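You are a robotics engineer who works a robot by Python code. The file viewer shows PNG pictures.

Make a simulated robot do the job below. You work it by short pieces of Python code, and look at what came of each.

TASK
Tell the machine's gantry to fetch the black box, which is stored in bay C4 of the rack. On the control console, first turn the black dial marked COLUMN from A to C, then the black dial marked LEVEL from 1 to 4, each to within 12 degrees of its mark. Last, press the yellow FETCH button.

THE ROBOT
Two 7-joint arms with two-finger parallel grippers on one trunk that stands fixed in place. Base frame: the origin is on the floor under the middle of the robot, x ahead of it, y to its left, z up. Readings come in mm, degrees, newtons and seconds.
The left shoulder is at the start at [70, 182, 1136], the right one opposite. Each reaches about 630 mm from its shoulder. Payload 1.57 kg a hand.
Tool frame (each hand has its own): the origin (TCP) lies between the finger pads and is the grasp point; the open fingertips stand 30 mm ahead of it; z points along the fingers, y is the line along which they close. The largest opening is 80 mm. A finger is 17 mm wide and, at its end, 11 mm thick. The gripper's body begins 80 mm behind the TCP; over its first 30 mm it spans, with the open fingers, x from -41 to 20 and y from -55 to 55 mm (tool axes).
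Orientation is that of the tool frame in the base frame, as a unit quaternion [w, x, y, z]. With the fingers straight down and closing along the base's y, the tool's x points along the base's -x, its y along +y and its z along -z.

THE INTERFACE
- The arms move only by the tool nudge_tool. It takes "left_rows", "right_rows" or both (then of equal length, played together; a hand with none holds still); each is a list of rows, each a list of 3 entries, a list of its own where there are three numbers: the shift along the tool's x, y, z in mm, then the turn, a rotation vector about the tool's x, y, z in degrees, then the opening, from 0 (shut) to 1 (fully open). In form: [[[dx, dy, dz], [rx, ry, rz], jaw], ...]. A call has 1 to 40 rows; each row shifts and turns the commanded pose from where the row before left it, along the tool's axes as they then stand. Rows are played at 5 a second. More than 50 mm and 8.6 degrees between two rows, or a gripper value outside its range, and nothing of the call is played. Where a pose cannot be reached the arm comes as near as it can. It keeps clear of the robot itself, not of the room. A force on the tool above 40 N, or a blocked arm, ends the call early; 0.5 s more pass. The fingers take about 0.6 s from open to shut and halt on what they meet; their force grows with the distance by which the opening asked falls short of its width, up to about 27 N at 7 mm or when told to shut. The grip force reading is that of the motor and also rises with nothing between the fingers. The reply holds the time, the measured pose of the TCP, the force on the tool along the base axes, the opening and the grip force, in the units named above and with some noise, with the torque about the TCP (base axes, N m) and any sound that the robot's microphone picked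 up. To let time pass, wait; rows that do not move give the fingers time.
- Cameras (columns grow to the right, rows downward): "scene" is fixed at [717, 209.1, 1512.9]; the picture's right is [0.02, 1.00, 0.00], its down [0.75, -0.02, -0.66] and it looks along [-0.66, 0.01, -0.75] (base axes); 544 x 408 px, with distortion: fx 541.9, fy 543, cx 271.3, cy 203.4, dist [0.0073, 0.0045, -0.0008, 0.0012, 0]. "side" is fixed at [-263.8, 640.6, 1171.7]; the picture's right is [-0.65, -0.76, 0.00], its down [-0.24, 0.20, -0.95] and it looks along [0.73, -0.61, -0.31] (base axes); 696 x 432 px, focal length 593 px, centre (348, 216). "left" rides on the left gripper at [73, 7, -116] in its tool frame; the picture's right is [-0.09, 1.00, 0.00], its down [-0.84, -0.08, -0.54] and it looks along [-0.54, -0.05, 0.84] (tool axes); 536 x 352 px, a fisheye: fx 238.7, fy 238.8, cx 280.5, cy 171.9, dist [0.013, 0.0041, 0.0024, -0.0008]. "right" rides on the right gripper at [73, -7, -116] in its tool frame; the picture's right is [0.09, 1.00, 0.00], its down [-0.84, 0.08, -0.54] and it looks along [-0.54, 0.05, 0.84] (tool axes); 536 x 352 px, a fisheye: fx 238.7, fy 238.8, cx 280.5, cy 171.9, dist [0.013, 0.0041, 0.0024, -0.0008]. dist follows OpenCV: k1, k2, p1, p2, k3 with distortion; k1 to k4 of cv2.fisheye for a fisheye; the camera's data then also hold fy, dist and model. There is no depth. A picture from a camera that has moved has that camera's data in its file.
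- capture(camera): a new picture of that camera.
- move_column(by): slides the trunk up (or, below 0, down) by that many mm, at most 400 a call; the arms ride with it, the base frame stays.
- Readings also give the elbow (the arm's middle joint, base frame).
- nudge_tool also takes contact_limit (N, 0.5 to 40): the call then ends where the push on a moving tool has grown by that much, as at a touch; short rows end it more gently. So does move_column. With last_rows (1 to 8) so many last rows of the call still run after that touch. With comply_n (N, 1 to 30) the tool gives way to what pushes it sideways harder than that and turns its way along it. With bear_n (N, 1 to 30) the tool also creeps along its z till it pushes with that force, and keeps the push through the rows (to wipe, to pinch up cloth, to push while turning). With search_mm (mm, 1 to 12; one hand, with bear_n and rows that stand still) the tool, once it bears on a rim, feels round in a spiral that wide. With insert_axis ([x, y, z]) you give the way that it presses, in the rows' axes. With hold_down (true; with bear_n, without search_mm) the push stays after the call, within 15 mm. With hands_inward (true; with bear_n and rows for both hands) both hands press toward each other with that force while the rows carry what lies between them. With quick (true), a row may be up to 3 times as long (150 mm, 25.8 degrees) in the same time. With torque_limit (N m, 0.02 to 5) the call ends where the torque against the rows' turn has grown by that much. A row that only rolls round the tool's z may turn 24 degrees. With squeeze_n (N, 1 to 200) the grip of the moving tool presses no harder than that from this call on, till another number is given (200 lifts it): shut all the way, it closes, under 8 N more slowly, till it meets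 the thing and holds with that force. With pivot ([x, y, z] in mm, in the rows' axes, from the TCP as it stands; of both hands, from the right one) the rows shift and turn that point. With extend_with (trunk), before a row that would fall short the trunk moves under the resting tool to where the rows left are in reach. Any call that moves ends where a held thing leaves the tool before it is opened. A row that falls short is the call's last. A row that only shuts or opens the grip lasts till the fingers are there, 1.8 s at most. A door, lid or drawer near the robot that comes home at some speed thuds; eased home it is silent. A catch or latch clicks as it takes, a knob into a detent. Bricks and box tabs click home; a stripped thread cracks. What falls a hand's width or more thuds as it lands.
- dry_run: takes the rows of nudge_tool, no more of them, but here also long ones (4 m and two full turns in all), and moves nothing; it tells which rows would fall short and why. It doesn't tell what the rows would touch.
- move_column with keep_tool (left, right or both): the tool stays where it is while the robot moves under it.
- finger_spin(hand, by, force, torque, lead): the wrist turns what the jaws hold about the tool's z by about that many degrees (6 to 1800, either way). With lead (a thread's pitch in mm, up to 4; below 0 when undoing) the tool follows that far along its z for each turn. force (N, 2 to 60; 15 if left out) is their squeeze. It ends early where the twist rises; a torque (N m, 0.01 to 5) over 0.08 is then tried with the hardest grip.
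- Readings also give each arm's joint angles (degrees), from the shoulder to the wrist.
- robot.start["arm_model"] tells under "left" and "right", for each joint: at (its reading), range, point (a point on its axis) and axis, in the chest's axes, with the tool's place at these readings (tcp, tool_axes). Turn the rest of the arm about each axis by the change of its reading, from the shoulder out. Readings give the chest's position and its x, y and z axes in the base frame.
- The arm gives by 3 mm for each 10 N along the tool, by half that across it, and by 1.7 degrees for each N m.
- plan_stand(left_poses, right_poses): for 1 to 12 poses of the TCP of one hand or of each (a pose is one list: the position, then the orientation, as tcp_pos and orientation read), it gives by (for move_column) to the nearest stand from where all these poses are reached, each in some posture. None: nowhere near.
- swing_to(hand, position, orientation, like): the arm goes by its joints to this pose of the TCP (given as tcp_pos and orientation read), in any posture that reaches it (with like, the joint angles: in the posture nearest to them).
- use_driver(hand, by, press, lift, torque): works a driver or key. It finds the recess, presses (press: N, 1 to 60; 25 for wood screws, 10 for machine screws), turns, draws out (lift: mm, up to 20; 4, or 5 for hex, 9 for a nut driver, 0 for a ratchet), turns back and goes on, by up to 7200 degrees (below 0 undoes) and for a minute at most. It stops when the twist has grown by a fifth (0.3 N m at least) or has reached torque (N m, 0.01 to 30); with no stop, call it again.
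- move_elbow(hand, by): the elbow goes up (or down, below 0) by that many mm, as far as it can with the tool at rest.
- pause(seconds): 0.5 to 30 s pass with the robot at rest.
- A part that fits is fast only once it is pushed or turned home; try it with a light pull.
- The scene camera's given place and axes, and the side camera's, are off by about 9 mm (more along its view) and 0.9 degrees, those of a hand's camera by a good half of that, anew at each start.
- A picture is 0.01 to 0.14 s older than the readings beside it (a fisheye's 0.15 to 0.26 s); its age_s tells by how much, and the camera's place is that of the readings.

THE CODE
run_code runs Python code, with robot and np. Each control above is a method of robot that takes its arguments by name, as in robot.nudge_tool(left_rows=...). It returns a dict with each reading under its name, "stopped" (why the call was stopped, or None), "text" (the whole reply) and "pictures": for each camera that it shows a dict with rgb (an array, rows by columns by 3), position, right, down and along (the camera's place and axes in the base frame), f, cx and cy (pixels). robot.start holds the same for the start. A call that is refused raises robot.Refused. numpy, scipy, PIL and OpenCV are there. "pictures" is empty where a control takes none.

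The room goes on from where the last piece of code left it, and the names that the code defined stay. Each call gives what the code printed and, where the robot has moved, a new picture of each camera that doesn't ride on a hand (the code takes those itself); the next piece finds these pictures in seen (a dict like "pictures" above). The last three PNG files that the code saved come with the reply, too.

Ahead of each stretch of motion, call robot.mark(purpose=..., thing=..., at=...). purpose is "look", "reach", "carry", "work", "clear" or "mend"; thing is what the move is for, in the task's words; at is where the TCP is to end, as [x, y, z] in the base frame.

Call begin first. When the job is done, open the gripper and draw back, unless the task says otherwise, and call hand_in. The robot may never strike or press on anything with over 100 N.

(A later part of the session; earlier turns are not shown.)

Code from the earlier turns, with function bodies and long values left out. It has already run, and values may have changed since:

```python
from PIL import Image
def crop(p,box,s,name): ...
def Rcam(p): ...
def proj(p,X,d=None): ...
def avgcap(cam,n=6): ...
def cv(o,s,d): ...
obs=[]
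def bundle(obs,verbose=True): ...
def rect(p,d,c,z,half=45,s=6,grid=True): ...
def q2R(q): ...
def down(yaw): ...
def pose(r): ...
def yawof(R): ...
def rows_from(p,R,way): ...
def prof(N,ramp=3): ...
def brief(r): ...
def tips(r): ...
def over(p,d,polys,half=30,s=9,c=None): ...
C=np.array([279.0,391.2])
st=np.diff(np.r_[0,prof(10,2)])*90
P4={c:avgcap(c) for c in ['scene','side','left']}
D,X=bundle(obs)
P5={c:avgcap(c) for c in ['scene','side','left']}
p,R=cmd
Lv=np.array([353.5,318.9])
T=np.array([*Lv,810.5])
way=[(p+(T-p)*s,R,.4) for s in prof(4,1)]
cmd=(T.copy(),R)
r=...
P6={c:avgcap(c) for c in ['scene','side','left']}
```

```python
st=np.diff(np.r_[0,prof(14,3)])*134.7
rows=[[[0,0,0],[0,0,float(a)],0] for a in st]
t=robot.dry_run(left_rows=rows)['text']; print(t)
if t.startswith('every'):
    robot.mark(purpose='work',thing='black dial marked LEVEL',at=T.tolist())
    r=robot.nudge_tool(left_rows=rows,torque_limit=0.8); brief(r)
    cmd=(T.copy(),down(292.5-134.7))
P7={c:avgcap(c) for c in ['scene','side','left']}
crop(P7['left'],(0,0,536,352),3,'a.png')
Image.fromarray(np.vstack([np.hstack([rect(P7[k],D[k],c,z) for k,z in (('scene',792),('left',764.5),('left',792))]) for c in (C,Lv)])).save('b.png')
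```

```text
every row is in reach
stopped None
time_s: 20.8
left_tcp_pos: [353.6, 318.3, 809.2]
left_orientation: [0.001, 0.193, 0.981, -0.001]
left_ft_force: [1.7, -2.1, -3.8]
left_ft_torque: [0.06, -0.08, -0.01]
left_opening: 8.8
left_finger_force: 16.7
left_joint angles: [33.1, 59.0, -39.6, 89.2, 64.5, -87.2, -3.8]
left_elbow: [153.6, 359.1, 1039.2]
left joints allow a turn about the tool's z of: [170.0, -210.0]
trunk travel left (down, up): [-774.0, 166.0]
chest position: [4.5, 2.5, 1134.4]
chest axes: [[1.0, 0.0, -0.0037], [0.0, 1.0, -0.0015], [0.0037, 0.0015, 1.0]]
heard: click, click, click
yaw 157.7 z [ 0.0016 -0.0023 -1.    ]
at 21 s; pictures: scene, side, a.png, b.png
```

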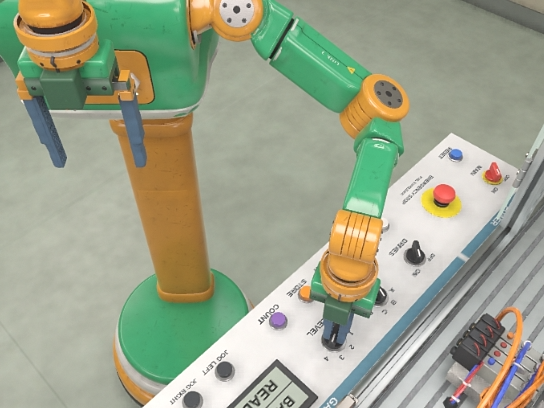

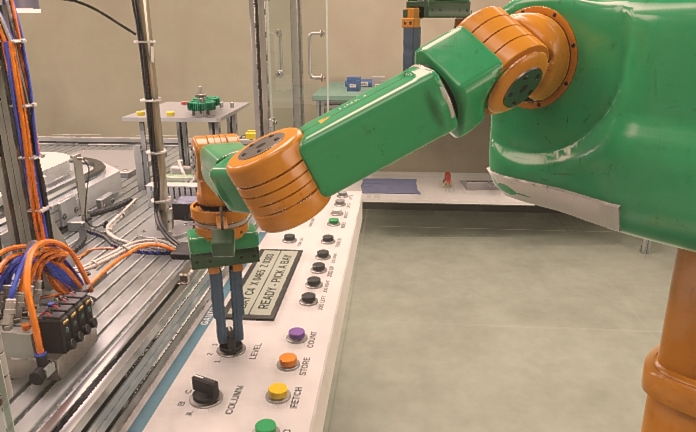

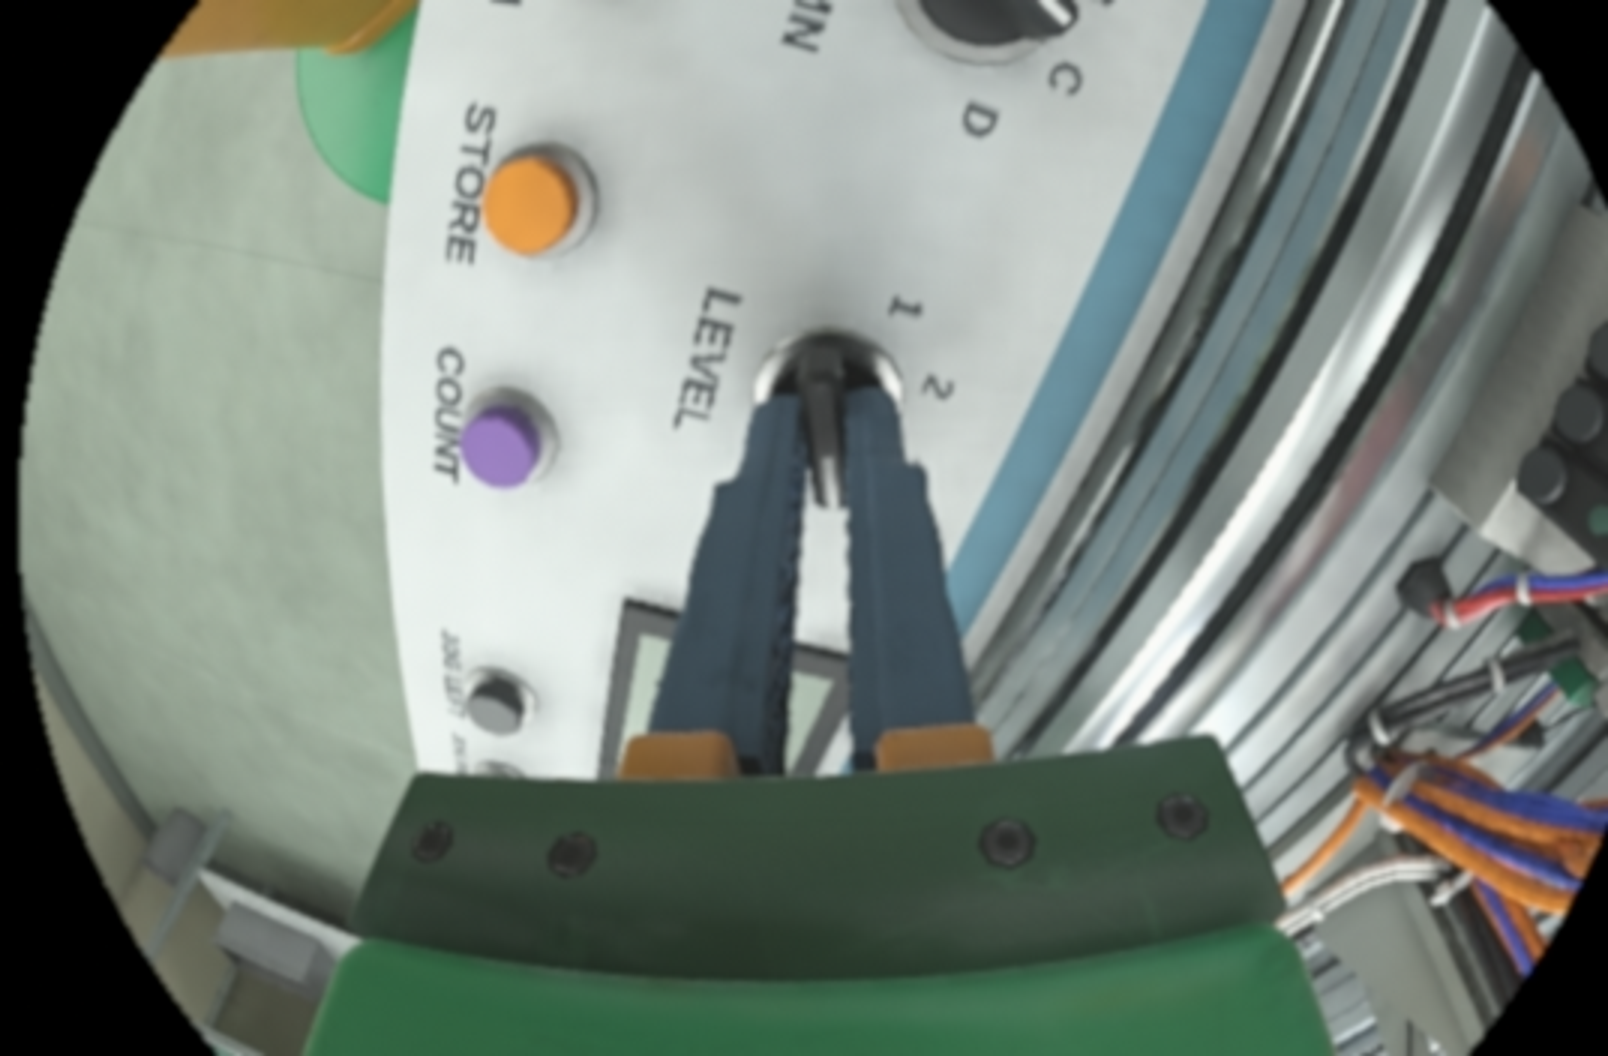

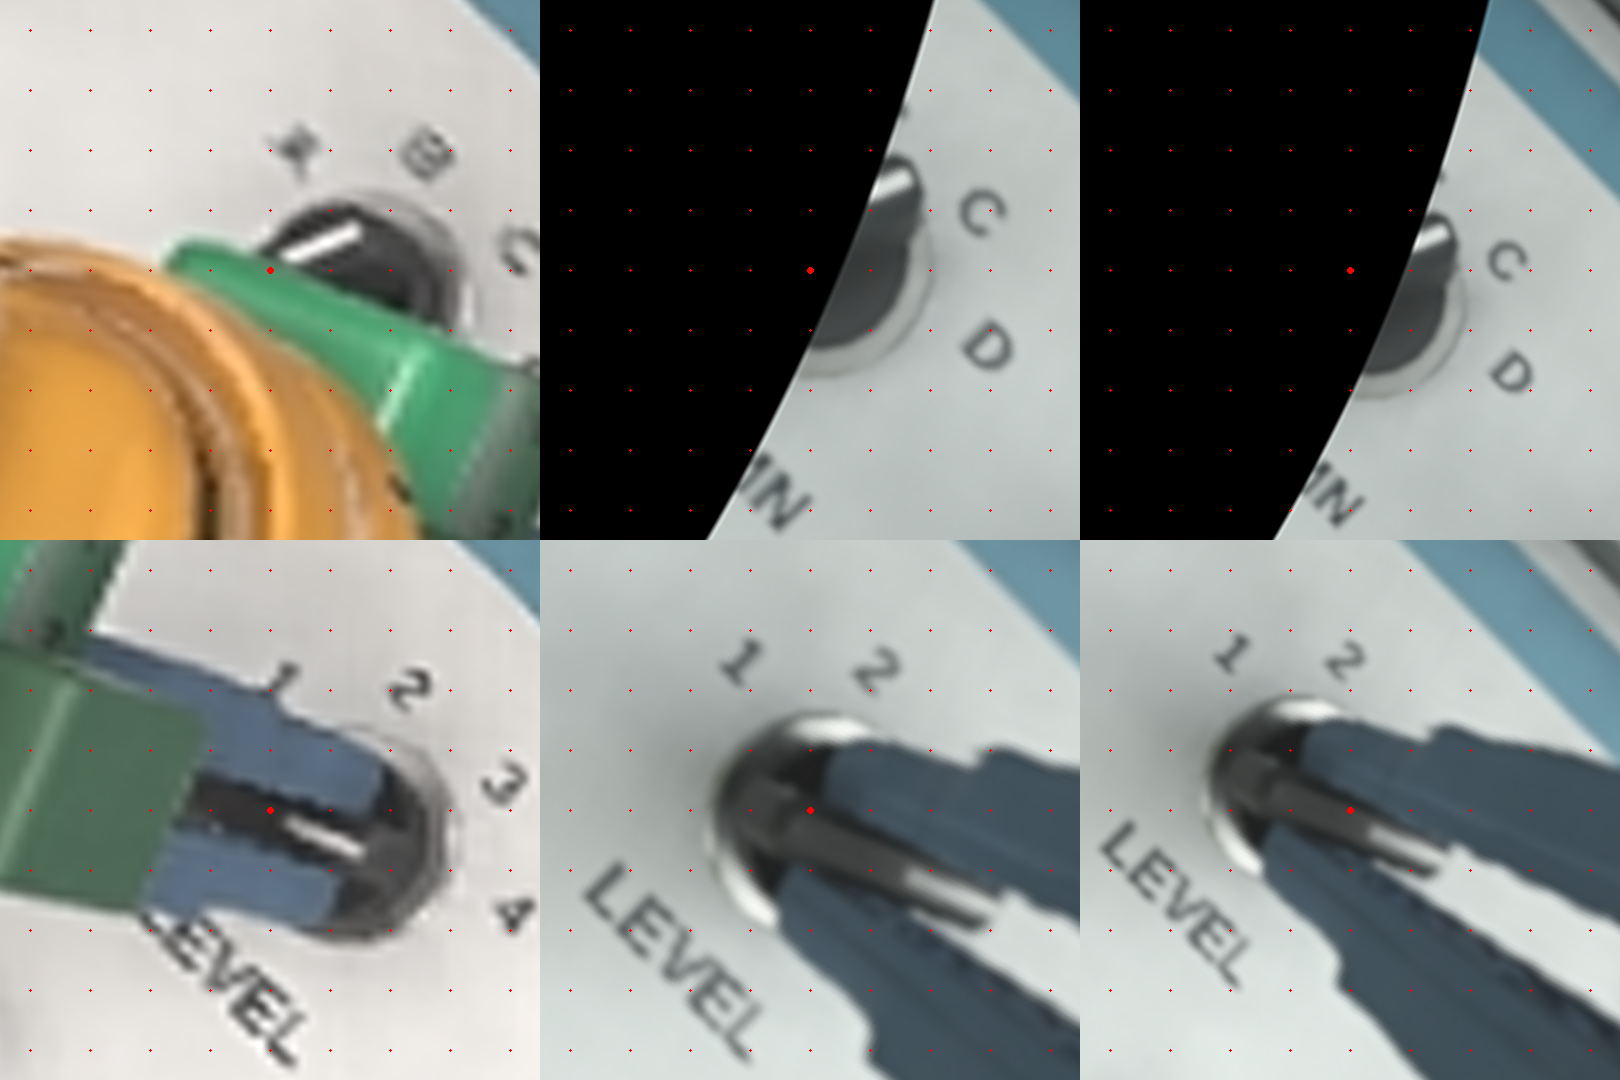

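```python
p,R=cmd; F=np.array([229.3,327.7])
robot.mark(purpose='clear',thing='black dial marked LEVEL',at=[*Lv,832.])
way=[(p,R,.35),([*Lv,819],R,.35),([*Lv,832],R,.35)]
r=robot.nudge_tool(left_rows=rows_from(p,R,way)); brief(r)
if r['stopped'] is None:
    p=np.array([*Lv,832.]); T=np.array([*F,822.])
    way=[(p+(T-p)*s+[0,0,12*np.sin(np.pi*s)**.7],R,.35*float(np.clip((.8-s)/.55,0,1))) for s in np.clip(prof(8,2),0,1)]
    rows=rows_from(p,R,way); print(robot.dry_run(left_rows=rows)['text'])
    robot.mark(purpose='reach',thing='yellow FETCH button',at=T.tolist())
    r=robot.nudge_tool(left_rows=rows); brief(r)
    cmd=(T,R)
P8={c:avgcap(c) for c in ['scene','side','left']}
crop(P8['left'],(0,0,536,352),3,'a.png')
Image.fromarray(np.vstack([np.hstack([rect(P8[k],D[k],c,z) for k,z in (('scene',792),('left',764.5),('left',792))]) for c in (C,Lv)])).save('b.png')
Image.fromarray(np.vstack([np.hstack([rect(P8[k],D[k],F,775.5,50,6) for k in ('scene','side','left')]),np.hstack([over(P8[k],D[k],tips(r),h,s) for k,h,s in [('scene',30,10),('side',50,6),('left',50,6)]])])).save('c.png')
```

```text
stopped None
time_s: 22.9
left_tcp_pos: [353.1, 318.3, 832.7]
left_orientation: [0.002, 0.193, 0.981, -0.002]
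left_ft_force: [-0.6, 0.0, -0.3]
left_ft_torque: [0.04, 0.02, 0.06]
left_opening: 28.2
left_finger_force: 0.1
left_joint angles: [35.0, 60.8, -38.3, 92.2, 66.5, -91.0, -2.8]
left_elbow: [152.8, 368.1, 1046.9]
left joints allow a turn about the tool's z of: [170.0, -190.0]
trunk travel left (down, up): [-773.0, 167.0]
chest position: [2.6, 3.4, 1135.0]
chest axes: [[1.0, 0.0, -0.0024], [0.0, 1.0, -0.0018], [0.0024, 0.0018, 1.0]]
yaw 157.7 z [ 0.0032 -0.0047 -1.    ]
every row is in reach
stopped None
time_s: 25.7
left_tcp_pos: [227.7, 328.9, 821.3]
left_orientation: [0.0, 0.194, 0.981, 0.002]
left_ft_force: [-0.3, 0.1, 0.6]
left_ft_torque: [-0.01, -0.01, 0.0]
left_opening: 0.1
left_finger_force: 14.2
left_joint angles: [6.0, 99.3, -44.3, 124.6, 74.2, -53.5, 13.4]
left_elbow: [85.2, 401.7, 1154.8]
left joints allow a turn about the tool's z of: [190.0, -160.0]
trunk travel left (down, up): [-773.0, 167.0]
chest position: [1.6, 3.0, 1135.3]
chest axes: [[1.0, 0.0, -0.0017], [0.0, 1.0, -0.002], [0.0017, 0.002, 1.0]]
yaw 157.6 z [ 0.0008  0.0039 -1.    ]
(np.int64(305), np.int64(230), np.int64(365), np.int64(290))
(np.int64(227), np.int64(327), np.int64(327), np.int64(427))
(np.int64(229), np.int64(87), np.int64(329), np.int64(187))
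at 26 s; pictures: scene, side, a.png, b.png, c.png
```

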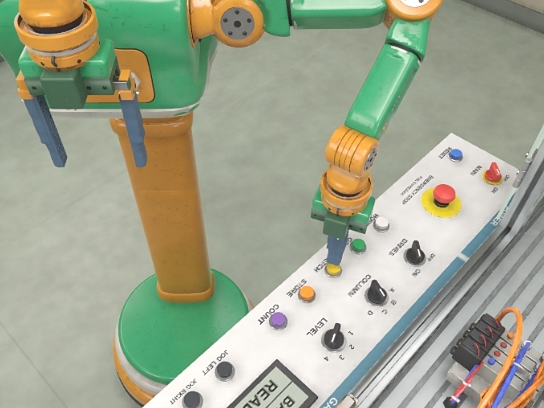

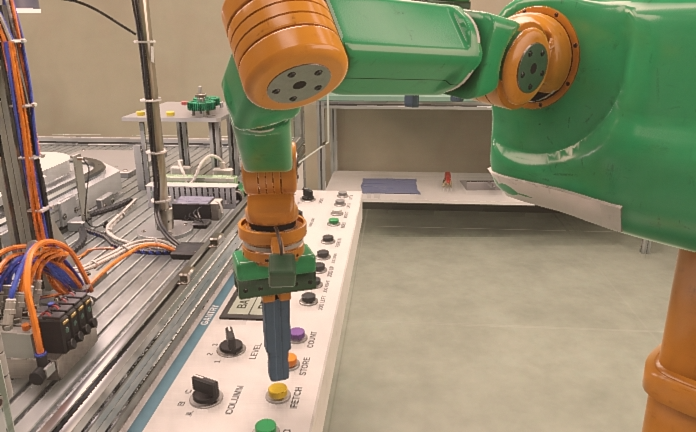

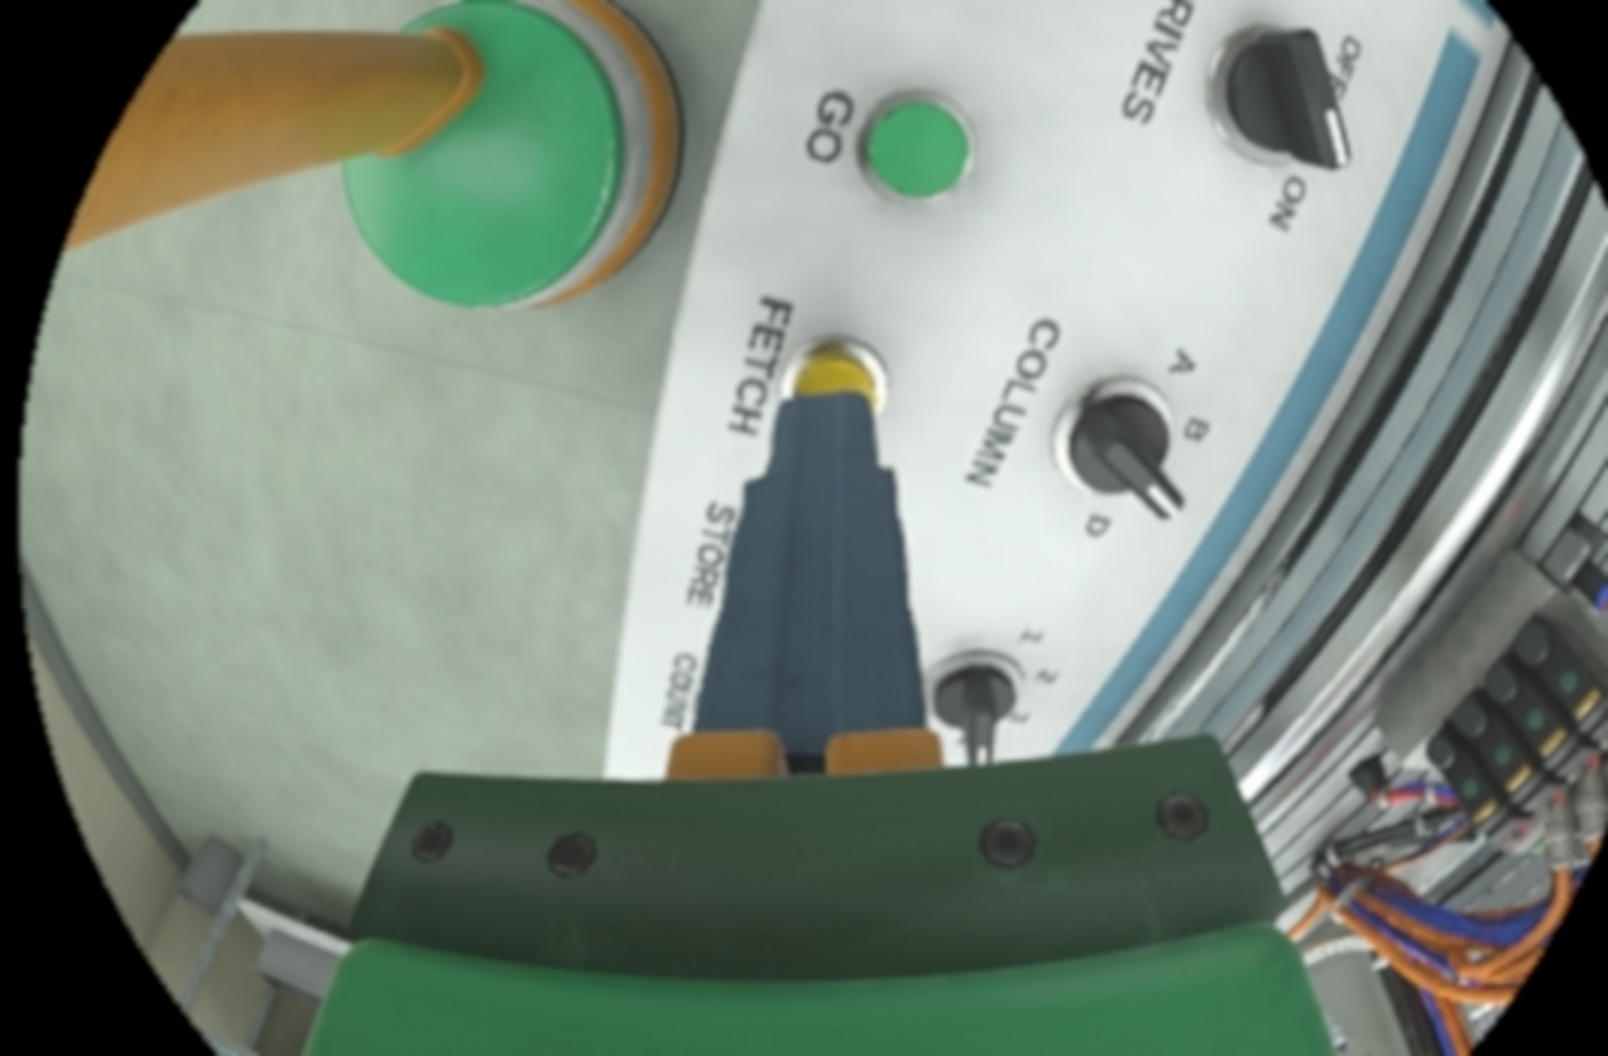

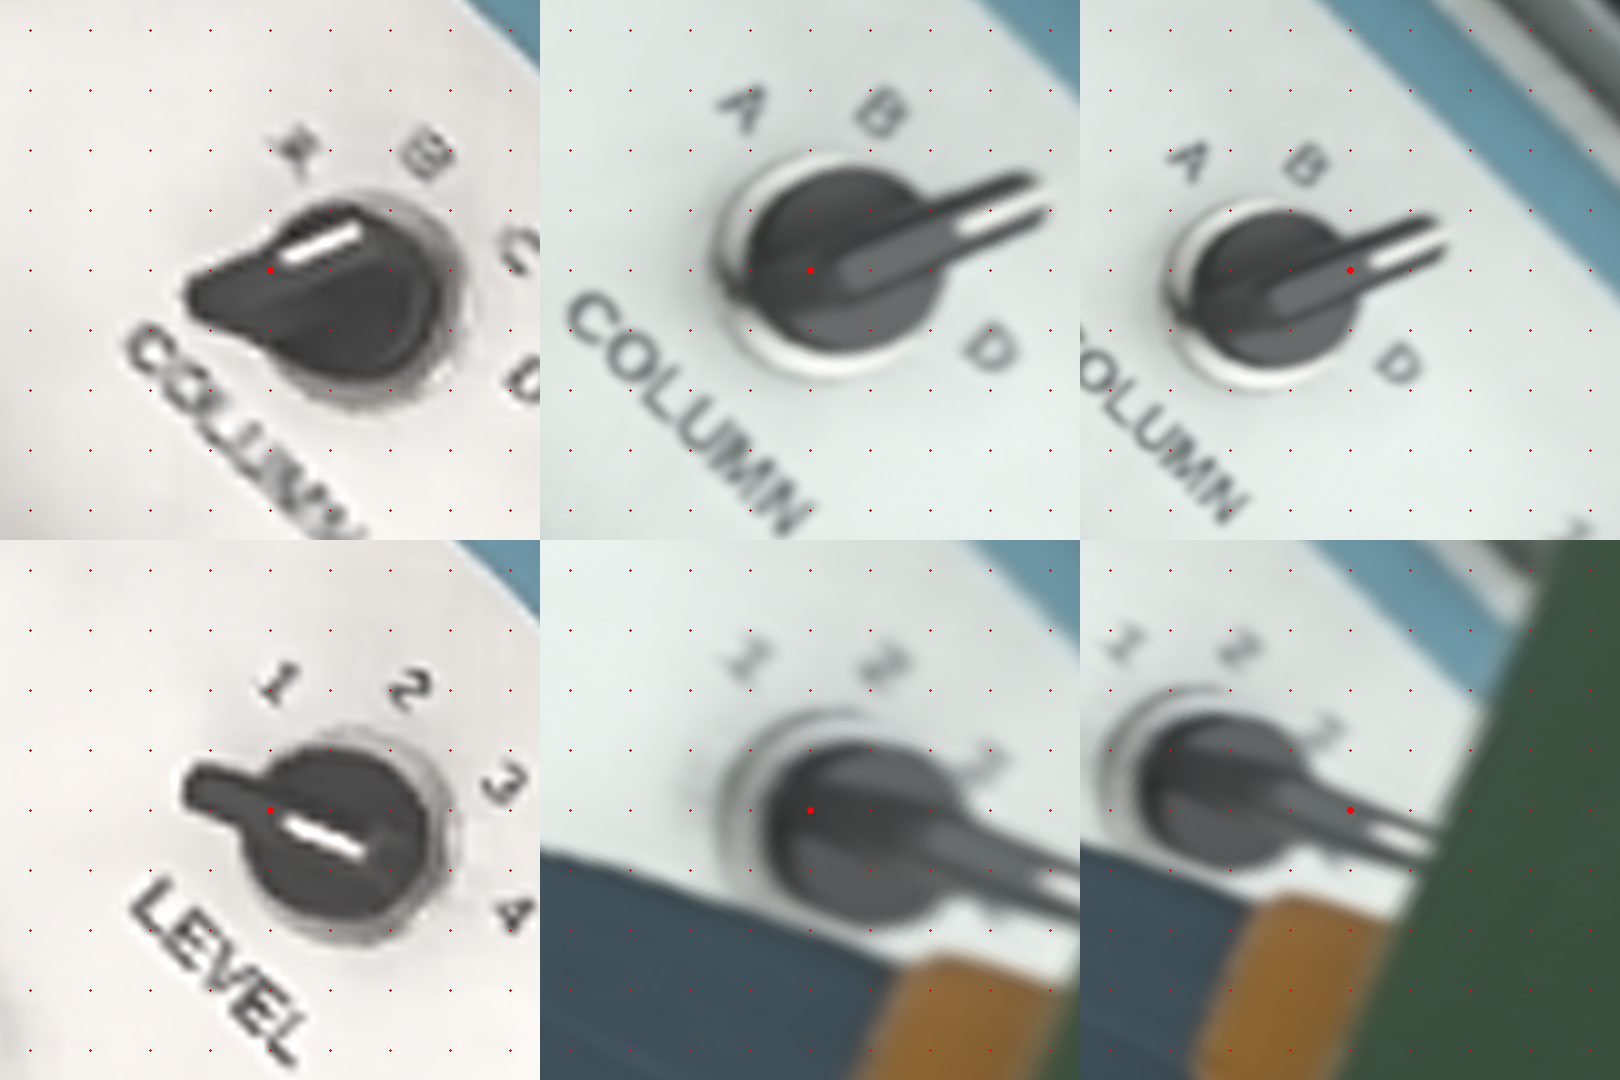

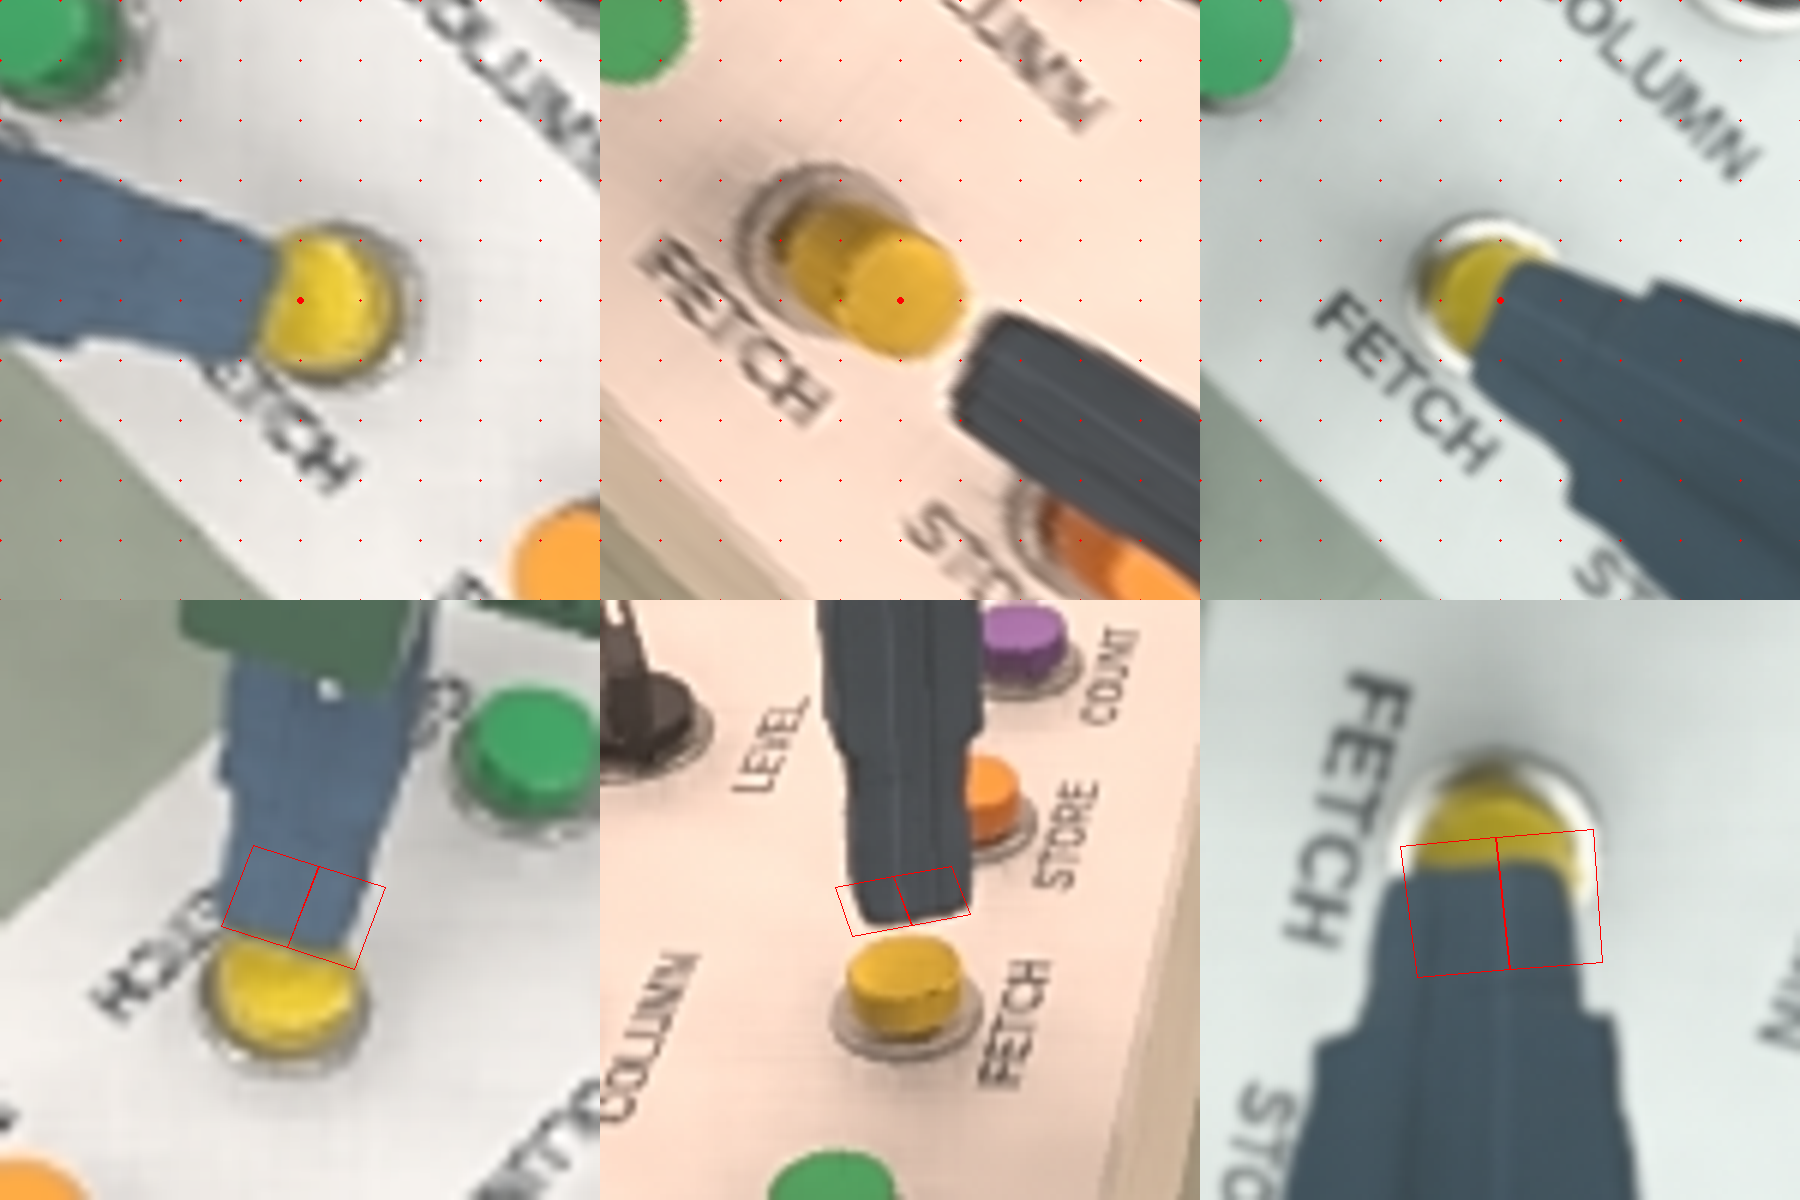

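```python
robot.mark(purpose='work',thing='yellow FETCH button',at=[*F,800.])
rows=[[[0,0,d],[0,0,0],0] for d in [5,5,4,2,2,2,2,2,2,2]]
r=robot.nudge_tool(left_rows=rows,contact_limit=10); brief(r)
P9={c:avgcap(c,3) for c in ['scene','side','left']}
def cr(p,box,s): return np.array(Image.fromarray(np.asarray(p['rgb']).astype(np.uint8)).crop(box).resize(((box[2]-box[0])*s,(box[3]-box[1])*s),Image.BICUBIC))
Image.fromarray(np.hstack([cr(P['side'],(247,355,307,415),12) for P in (P8,P9)])).save('a.png')
```

```text
stopped stopped in row 9 (left hand): the force on the tool changed by as much as was asked; the commanded pose now lies on the row's line, as far along as the tool got
time_s: 27.9
left_tcp_pos: [228.7, 327.6, 804.2]
left_orientation: [0.0, 0.194, 0.981, 0.002]
left_ft_force: [-1.2, 0.5, 2.8]
left_ft_torque: [0.02, 0.01, 0.0]
left_opening: 0.1
left_finger_force: 13.9
left_joint angles: [4.7, 94.9, -44.8, 121.6, 70.5, -53.7, 13.6]
left_elbow: [87.9, 401.8, 1137.9]
left joints allow a turn about the tool's z of: [180.0, -160.0]
trunk travel left (down, up): [-773.0, 167.0]
chest position: [1.4, 2.5, 1135.2]
chest axes: [[1.0, -0.0001, -0.0016], [0.0001, 1.0, -0.0016], [0.0016, 0.0016, 1.0]]
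heard: click
stopped in row 9 (left hand): the force on the tool changed by as much as was asked; the commanded pose now lies on the row's line, as far along as the tool got
yaw 157.6 z [ 0.0008  0.0039 -1.    ]
at 28 s; pictures: scene, side, a.png
```

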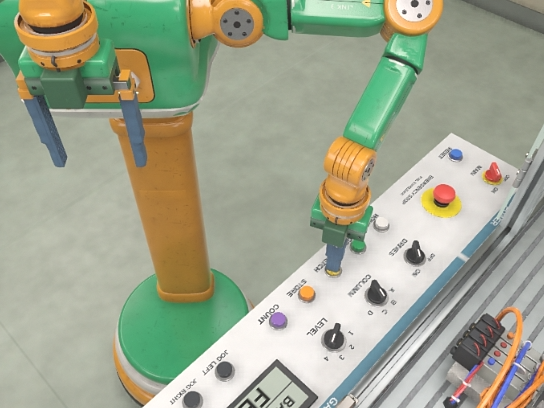

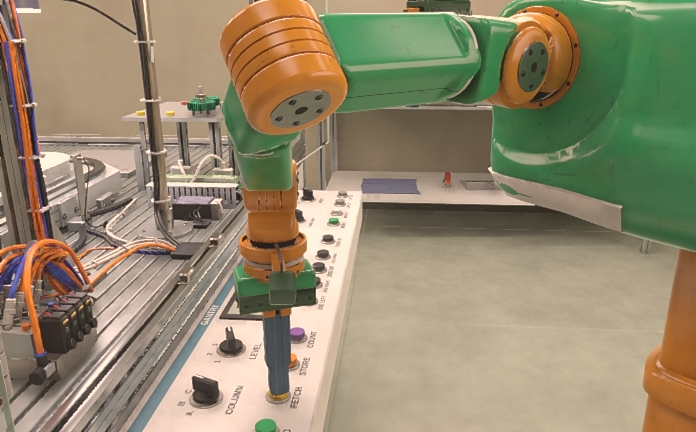

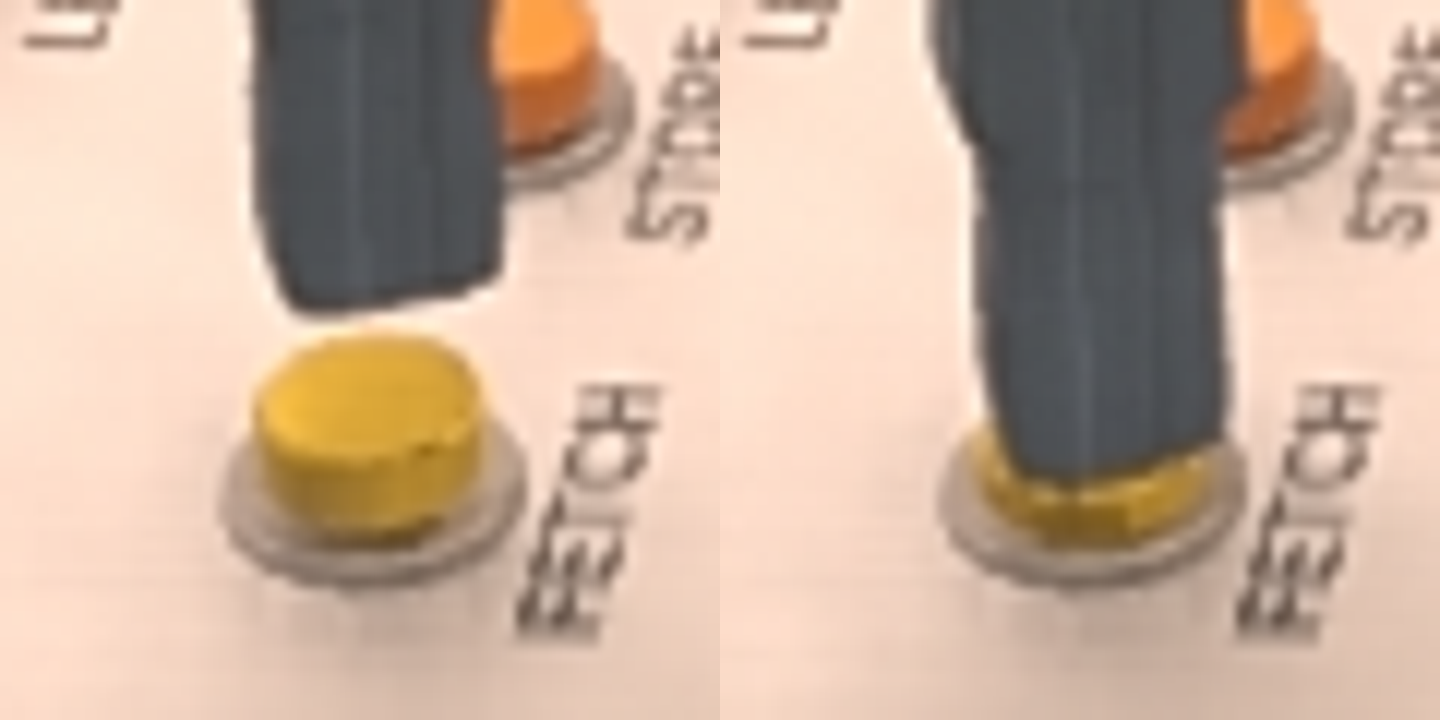

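```python
robot.mark(purpose='clear',thing='yellow FETCH button',at=[*F,964.])
rows=[[[0,0,-d],[0,0,0],j] for d,j in [(10,0),(20,0),(30,.3),(35,.65),(30,1),(23,1),(12,1)]]
print(robot.dry_run(left_rows=rows)['text'])
r=robot.nudge_tool(left_rows=rows); brief(r)
PA={c:avgcap(c,4) for c in ['scene','side','right']}
crop(PA['side'],(160,230,360,432),5,'a.png')
Image.fromarray(np.hstack([rect(PA['scene'],D['scene'],c,792,55,6) for c in (C,Lv)])).save('b.png')
Image.fromarray(cr(PA['right'],(260,120,410,240),6)).rotate(180).save('c.png')
```

```text
every row is in reach
stopped None
time_s: 29.8
left_tcp_pos: [227.5, 327.7, 963.6]
left_orientation: [0.004, 0.193, 0.981, -0.001]
left_ft_force: [-0.3, -0.3, 0.6]
left_ft_torque: [0.01, -0.01, 0.04]
left_opening: 80.1
left_finger_force: 0.0
left_joint angles: [24.3, 124.6, -34.0, 131.1, 111.7, -66.0, -3.1]
left_elbow: [39.0, 368.9, 1248.2]
left joints allow a turn about the tool's z of: [170.0, -190.0]
trunk travel left (down, up): [-773.0, 167.0]
chest position: [1.4, 2.8, 1135.3]
chest axes: [[1.0, 0.0, -0.0015], [0.0, 1.0, -0.0019], [0.0015, 0.0019, 1.0]]
yaw 157.7 z [ 0.0075 -0.0035 -1.    ]
at 30 s; pictures: scene, side, a.png, b.png, c.png
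```

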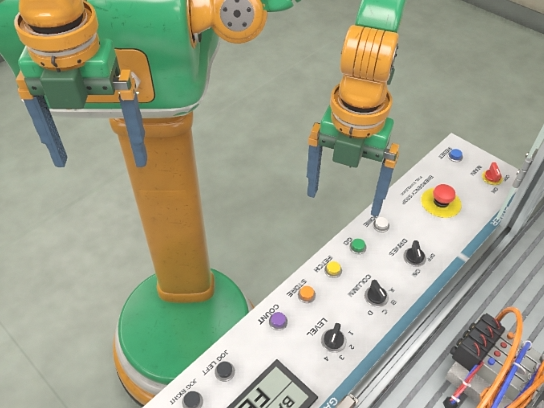

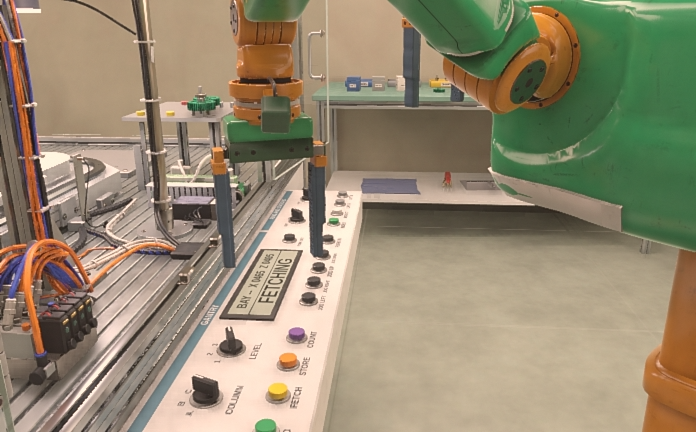

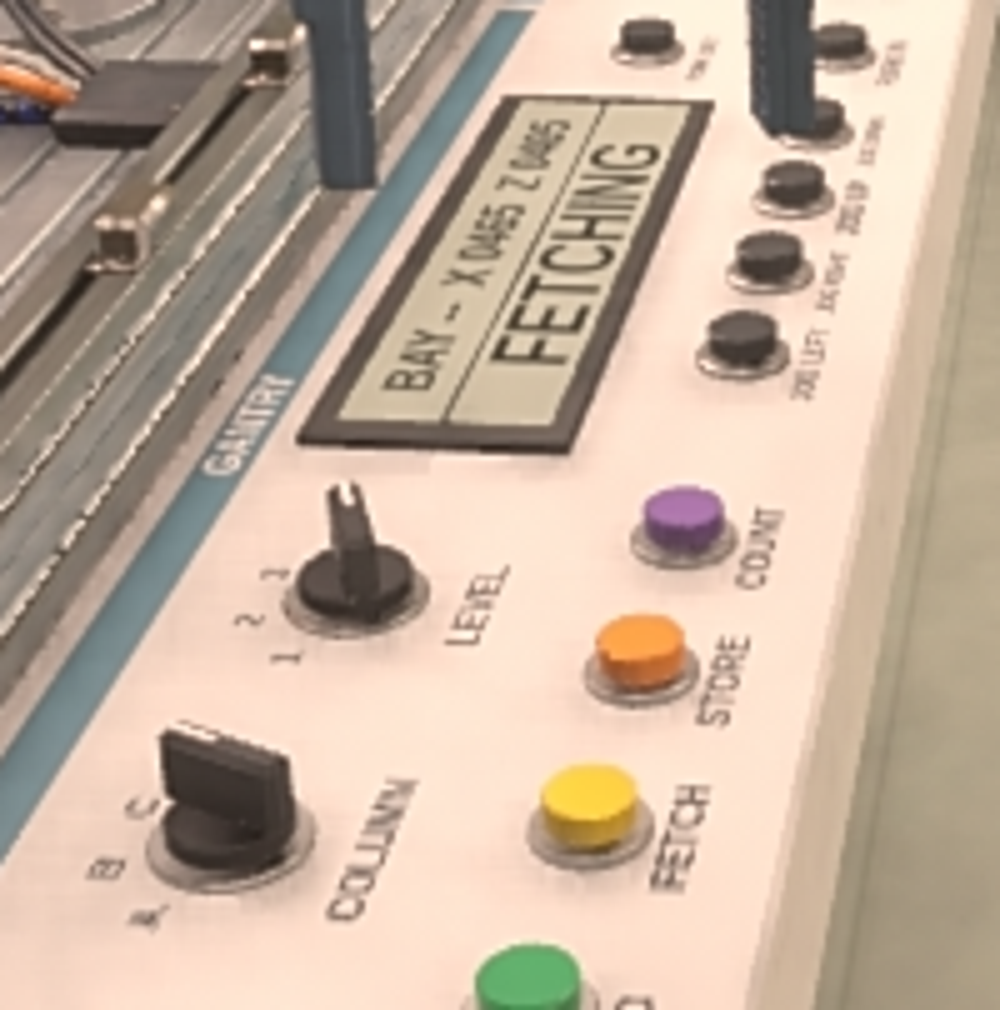

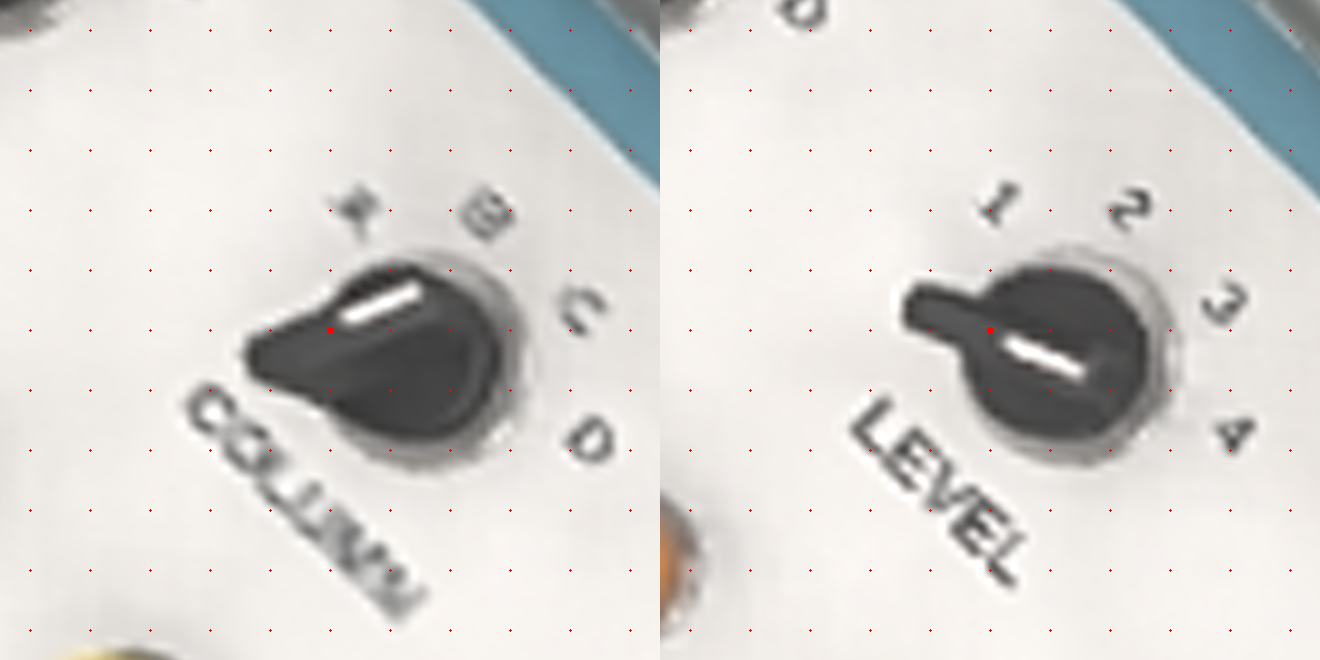

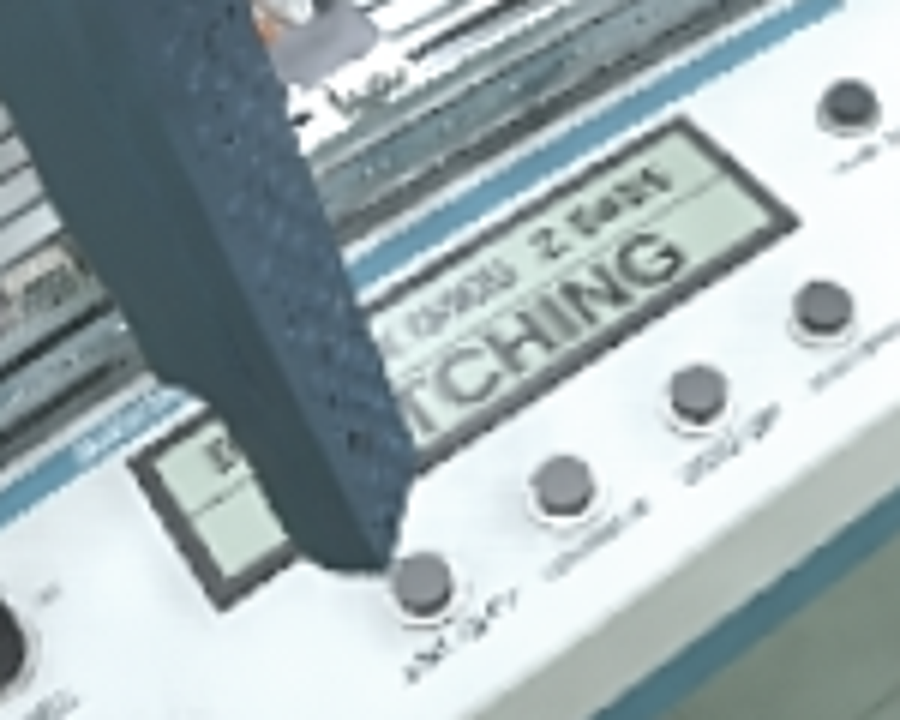

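```python
r=robot.pause(seconds=10); print([l for l in r['text'].split('\n') if 'heard' in l])
crop(avgcap('side',3),(160,230,360,432),5,'a.png')
```

```text
[]
at 40 s; pictures: scene, side, a.png
```

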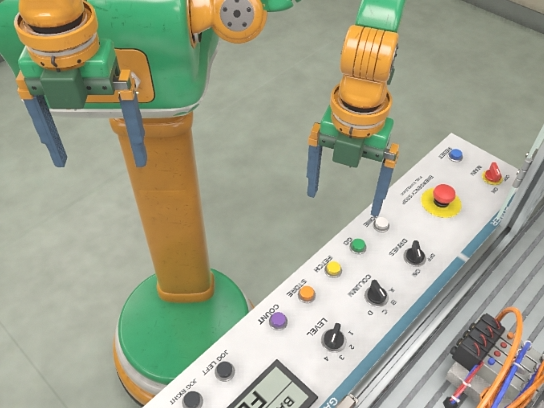

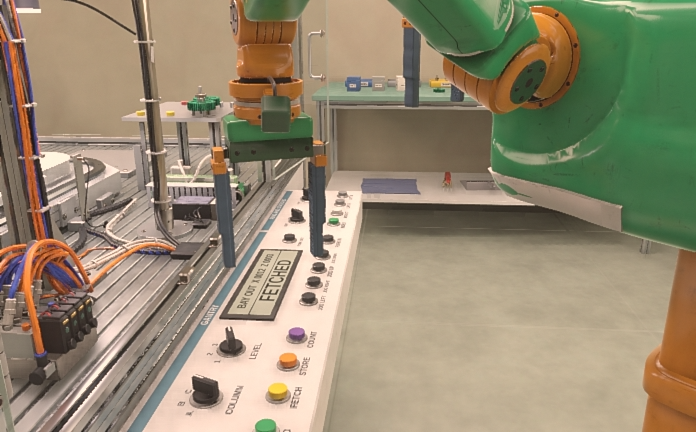

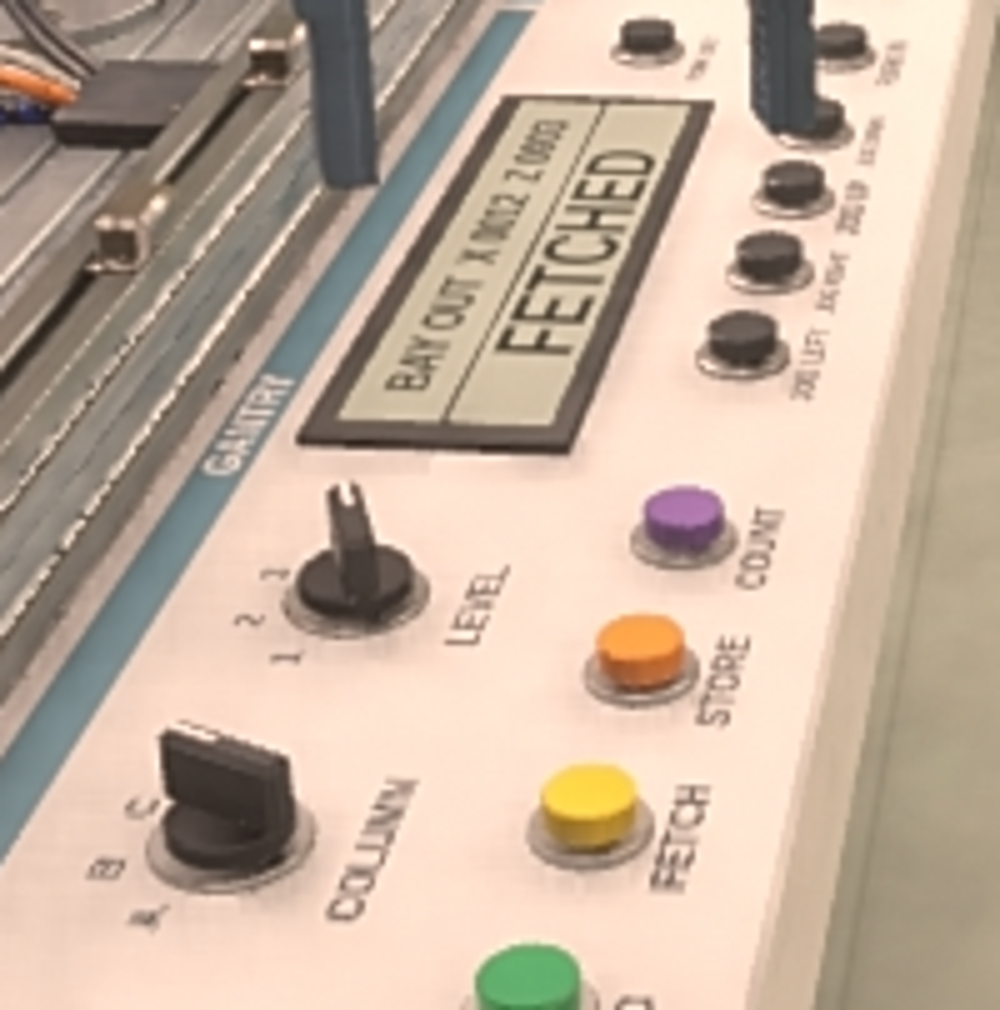

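Request:
hand_in()

```text
Handed in.
```

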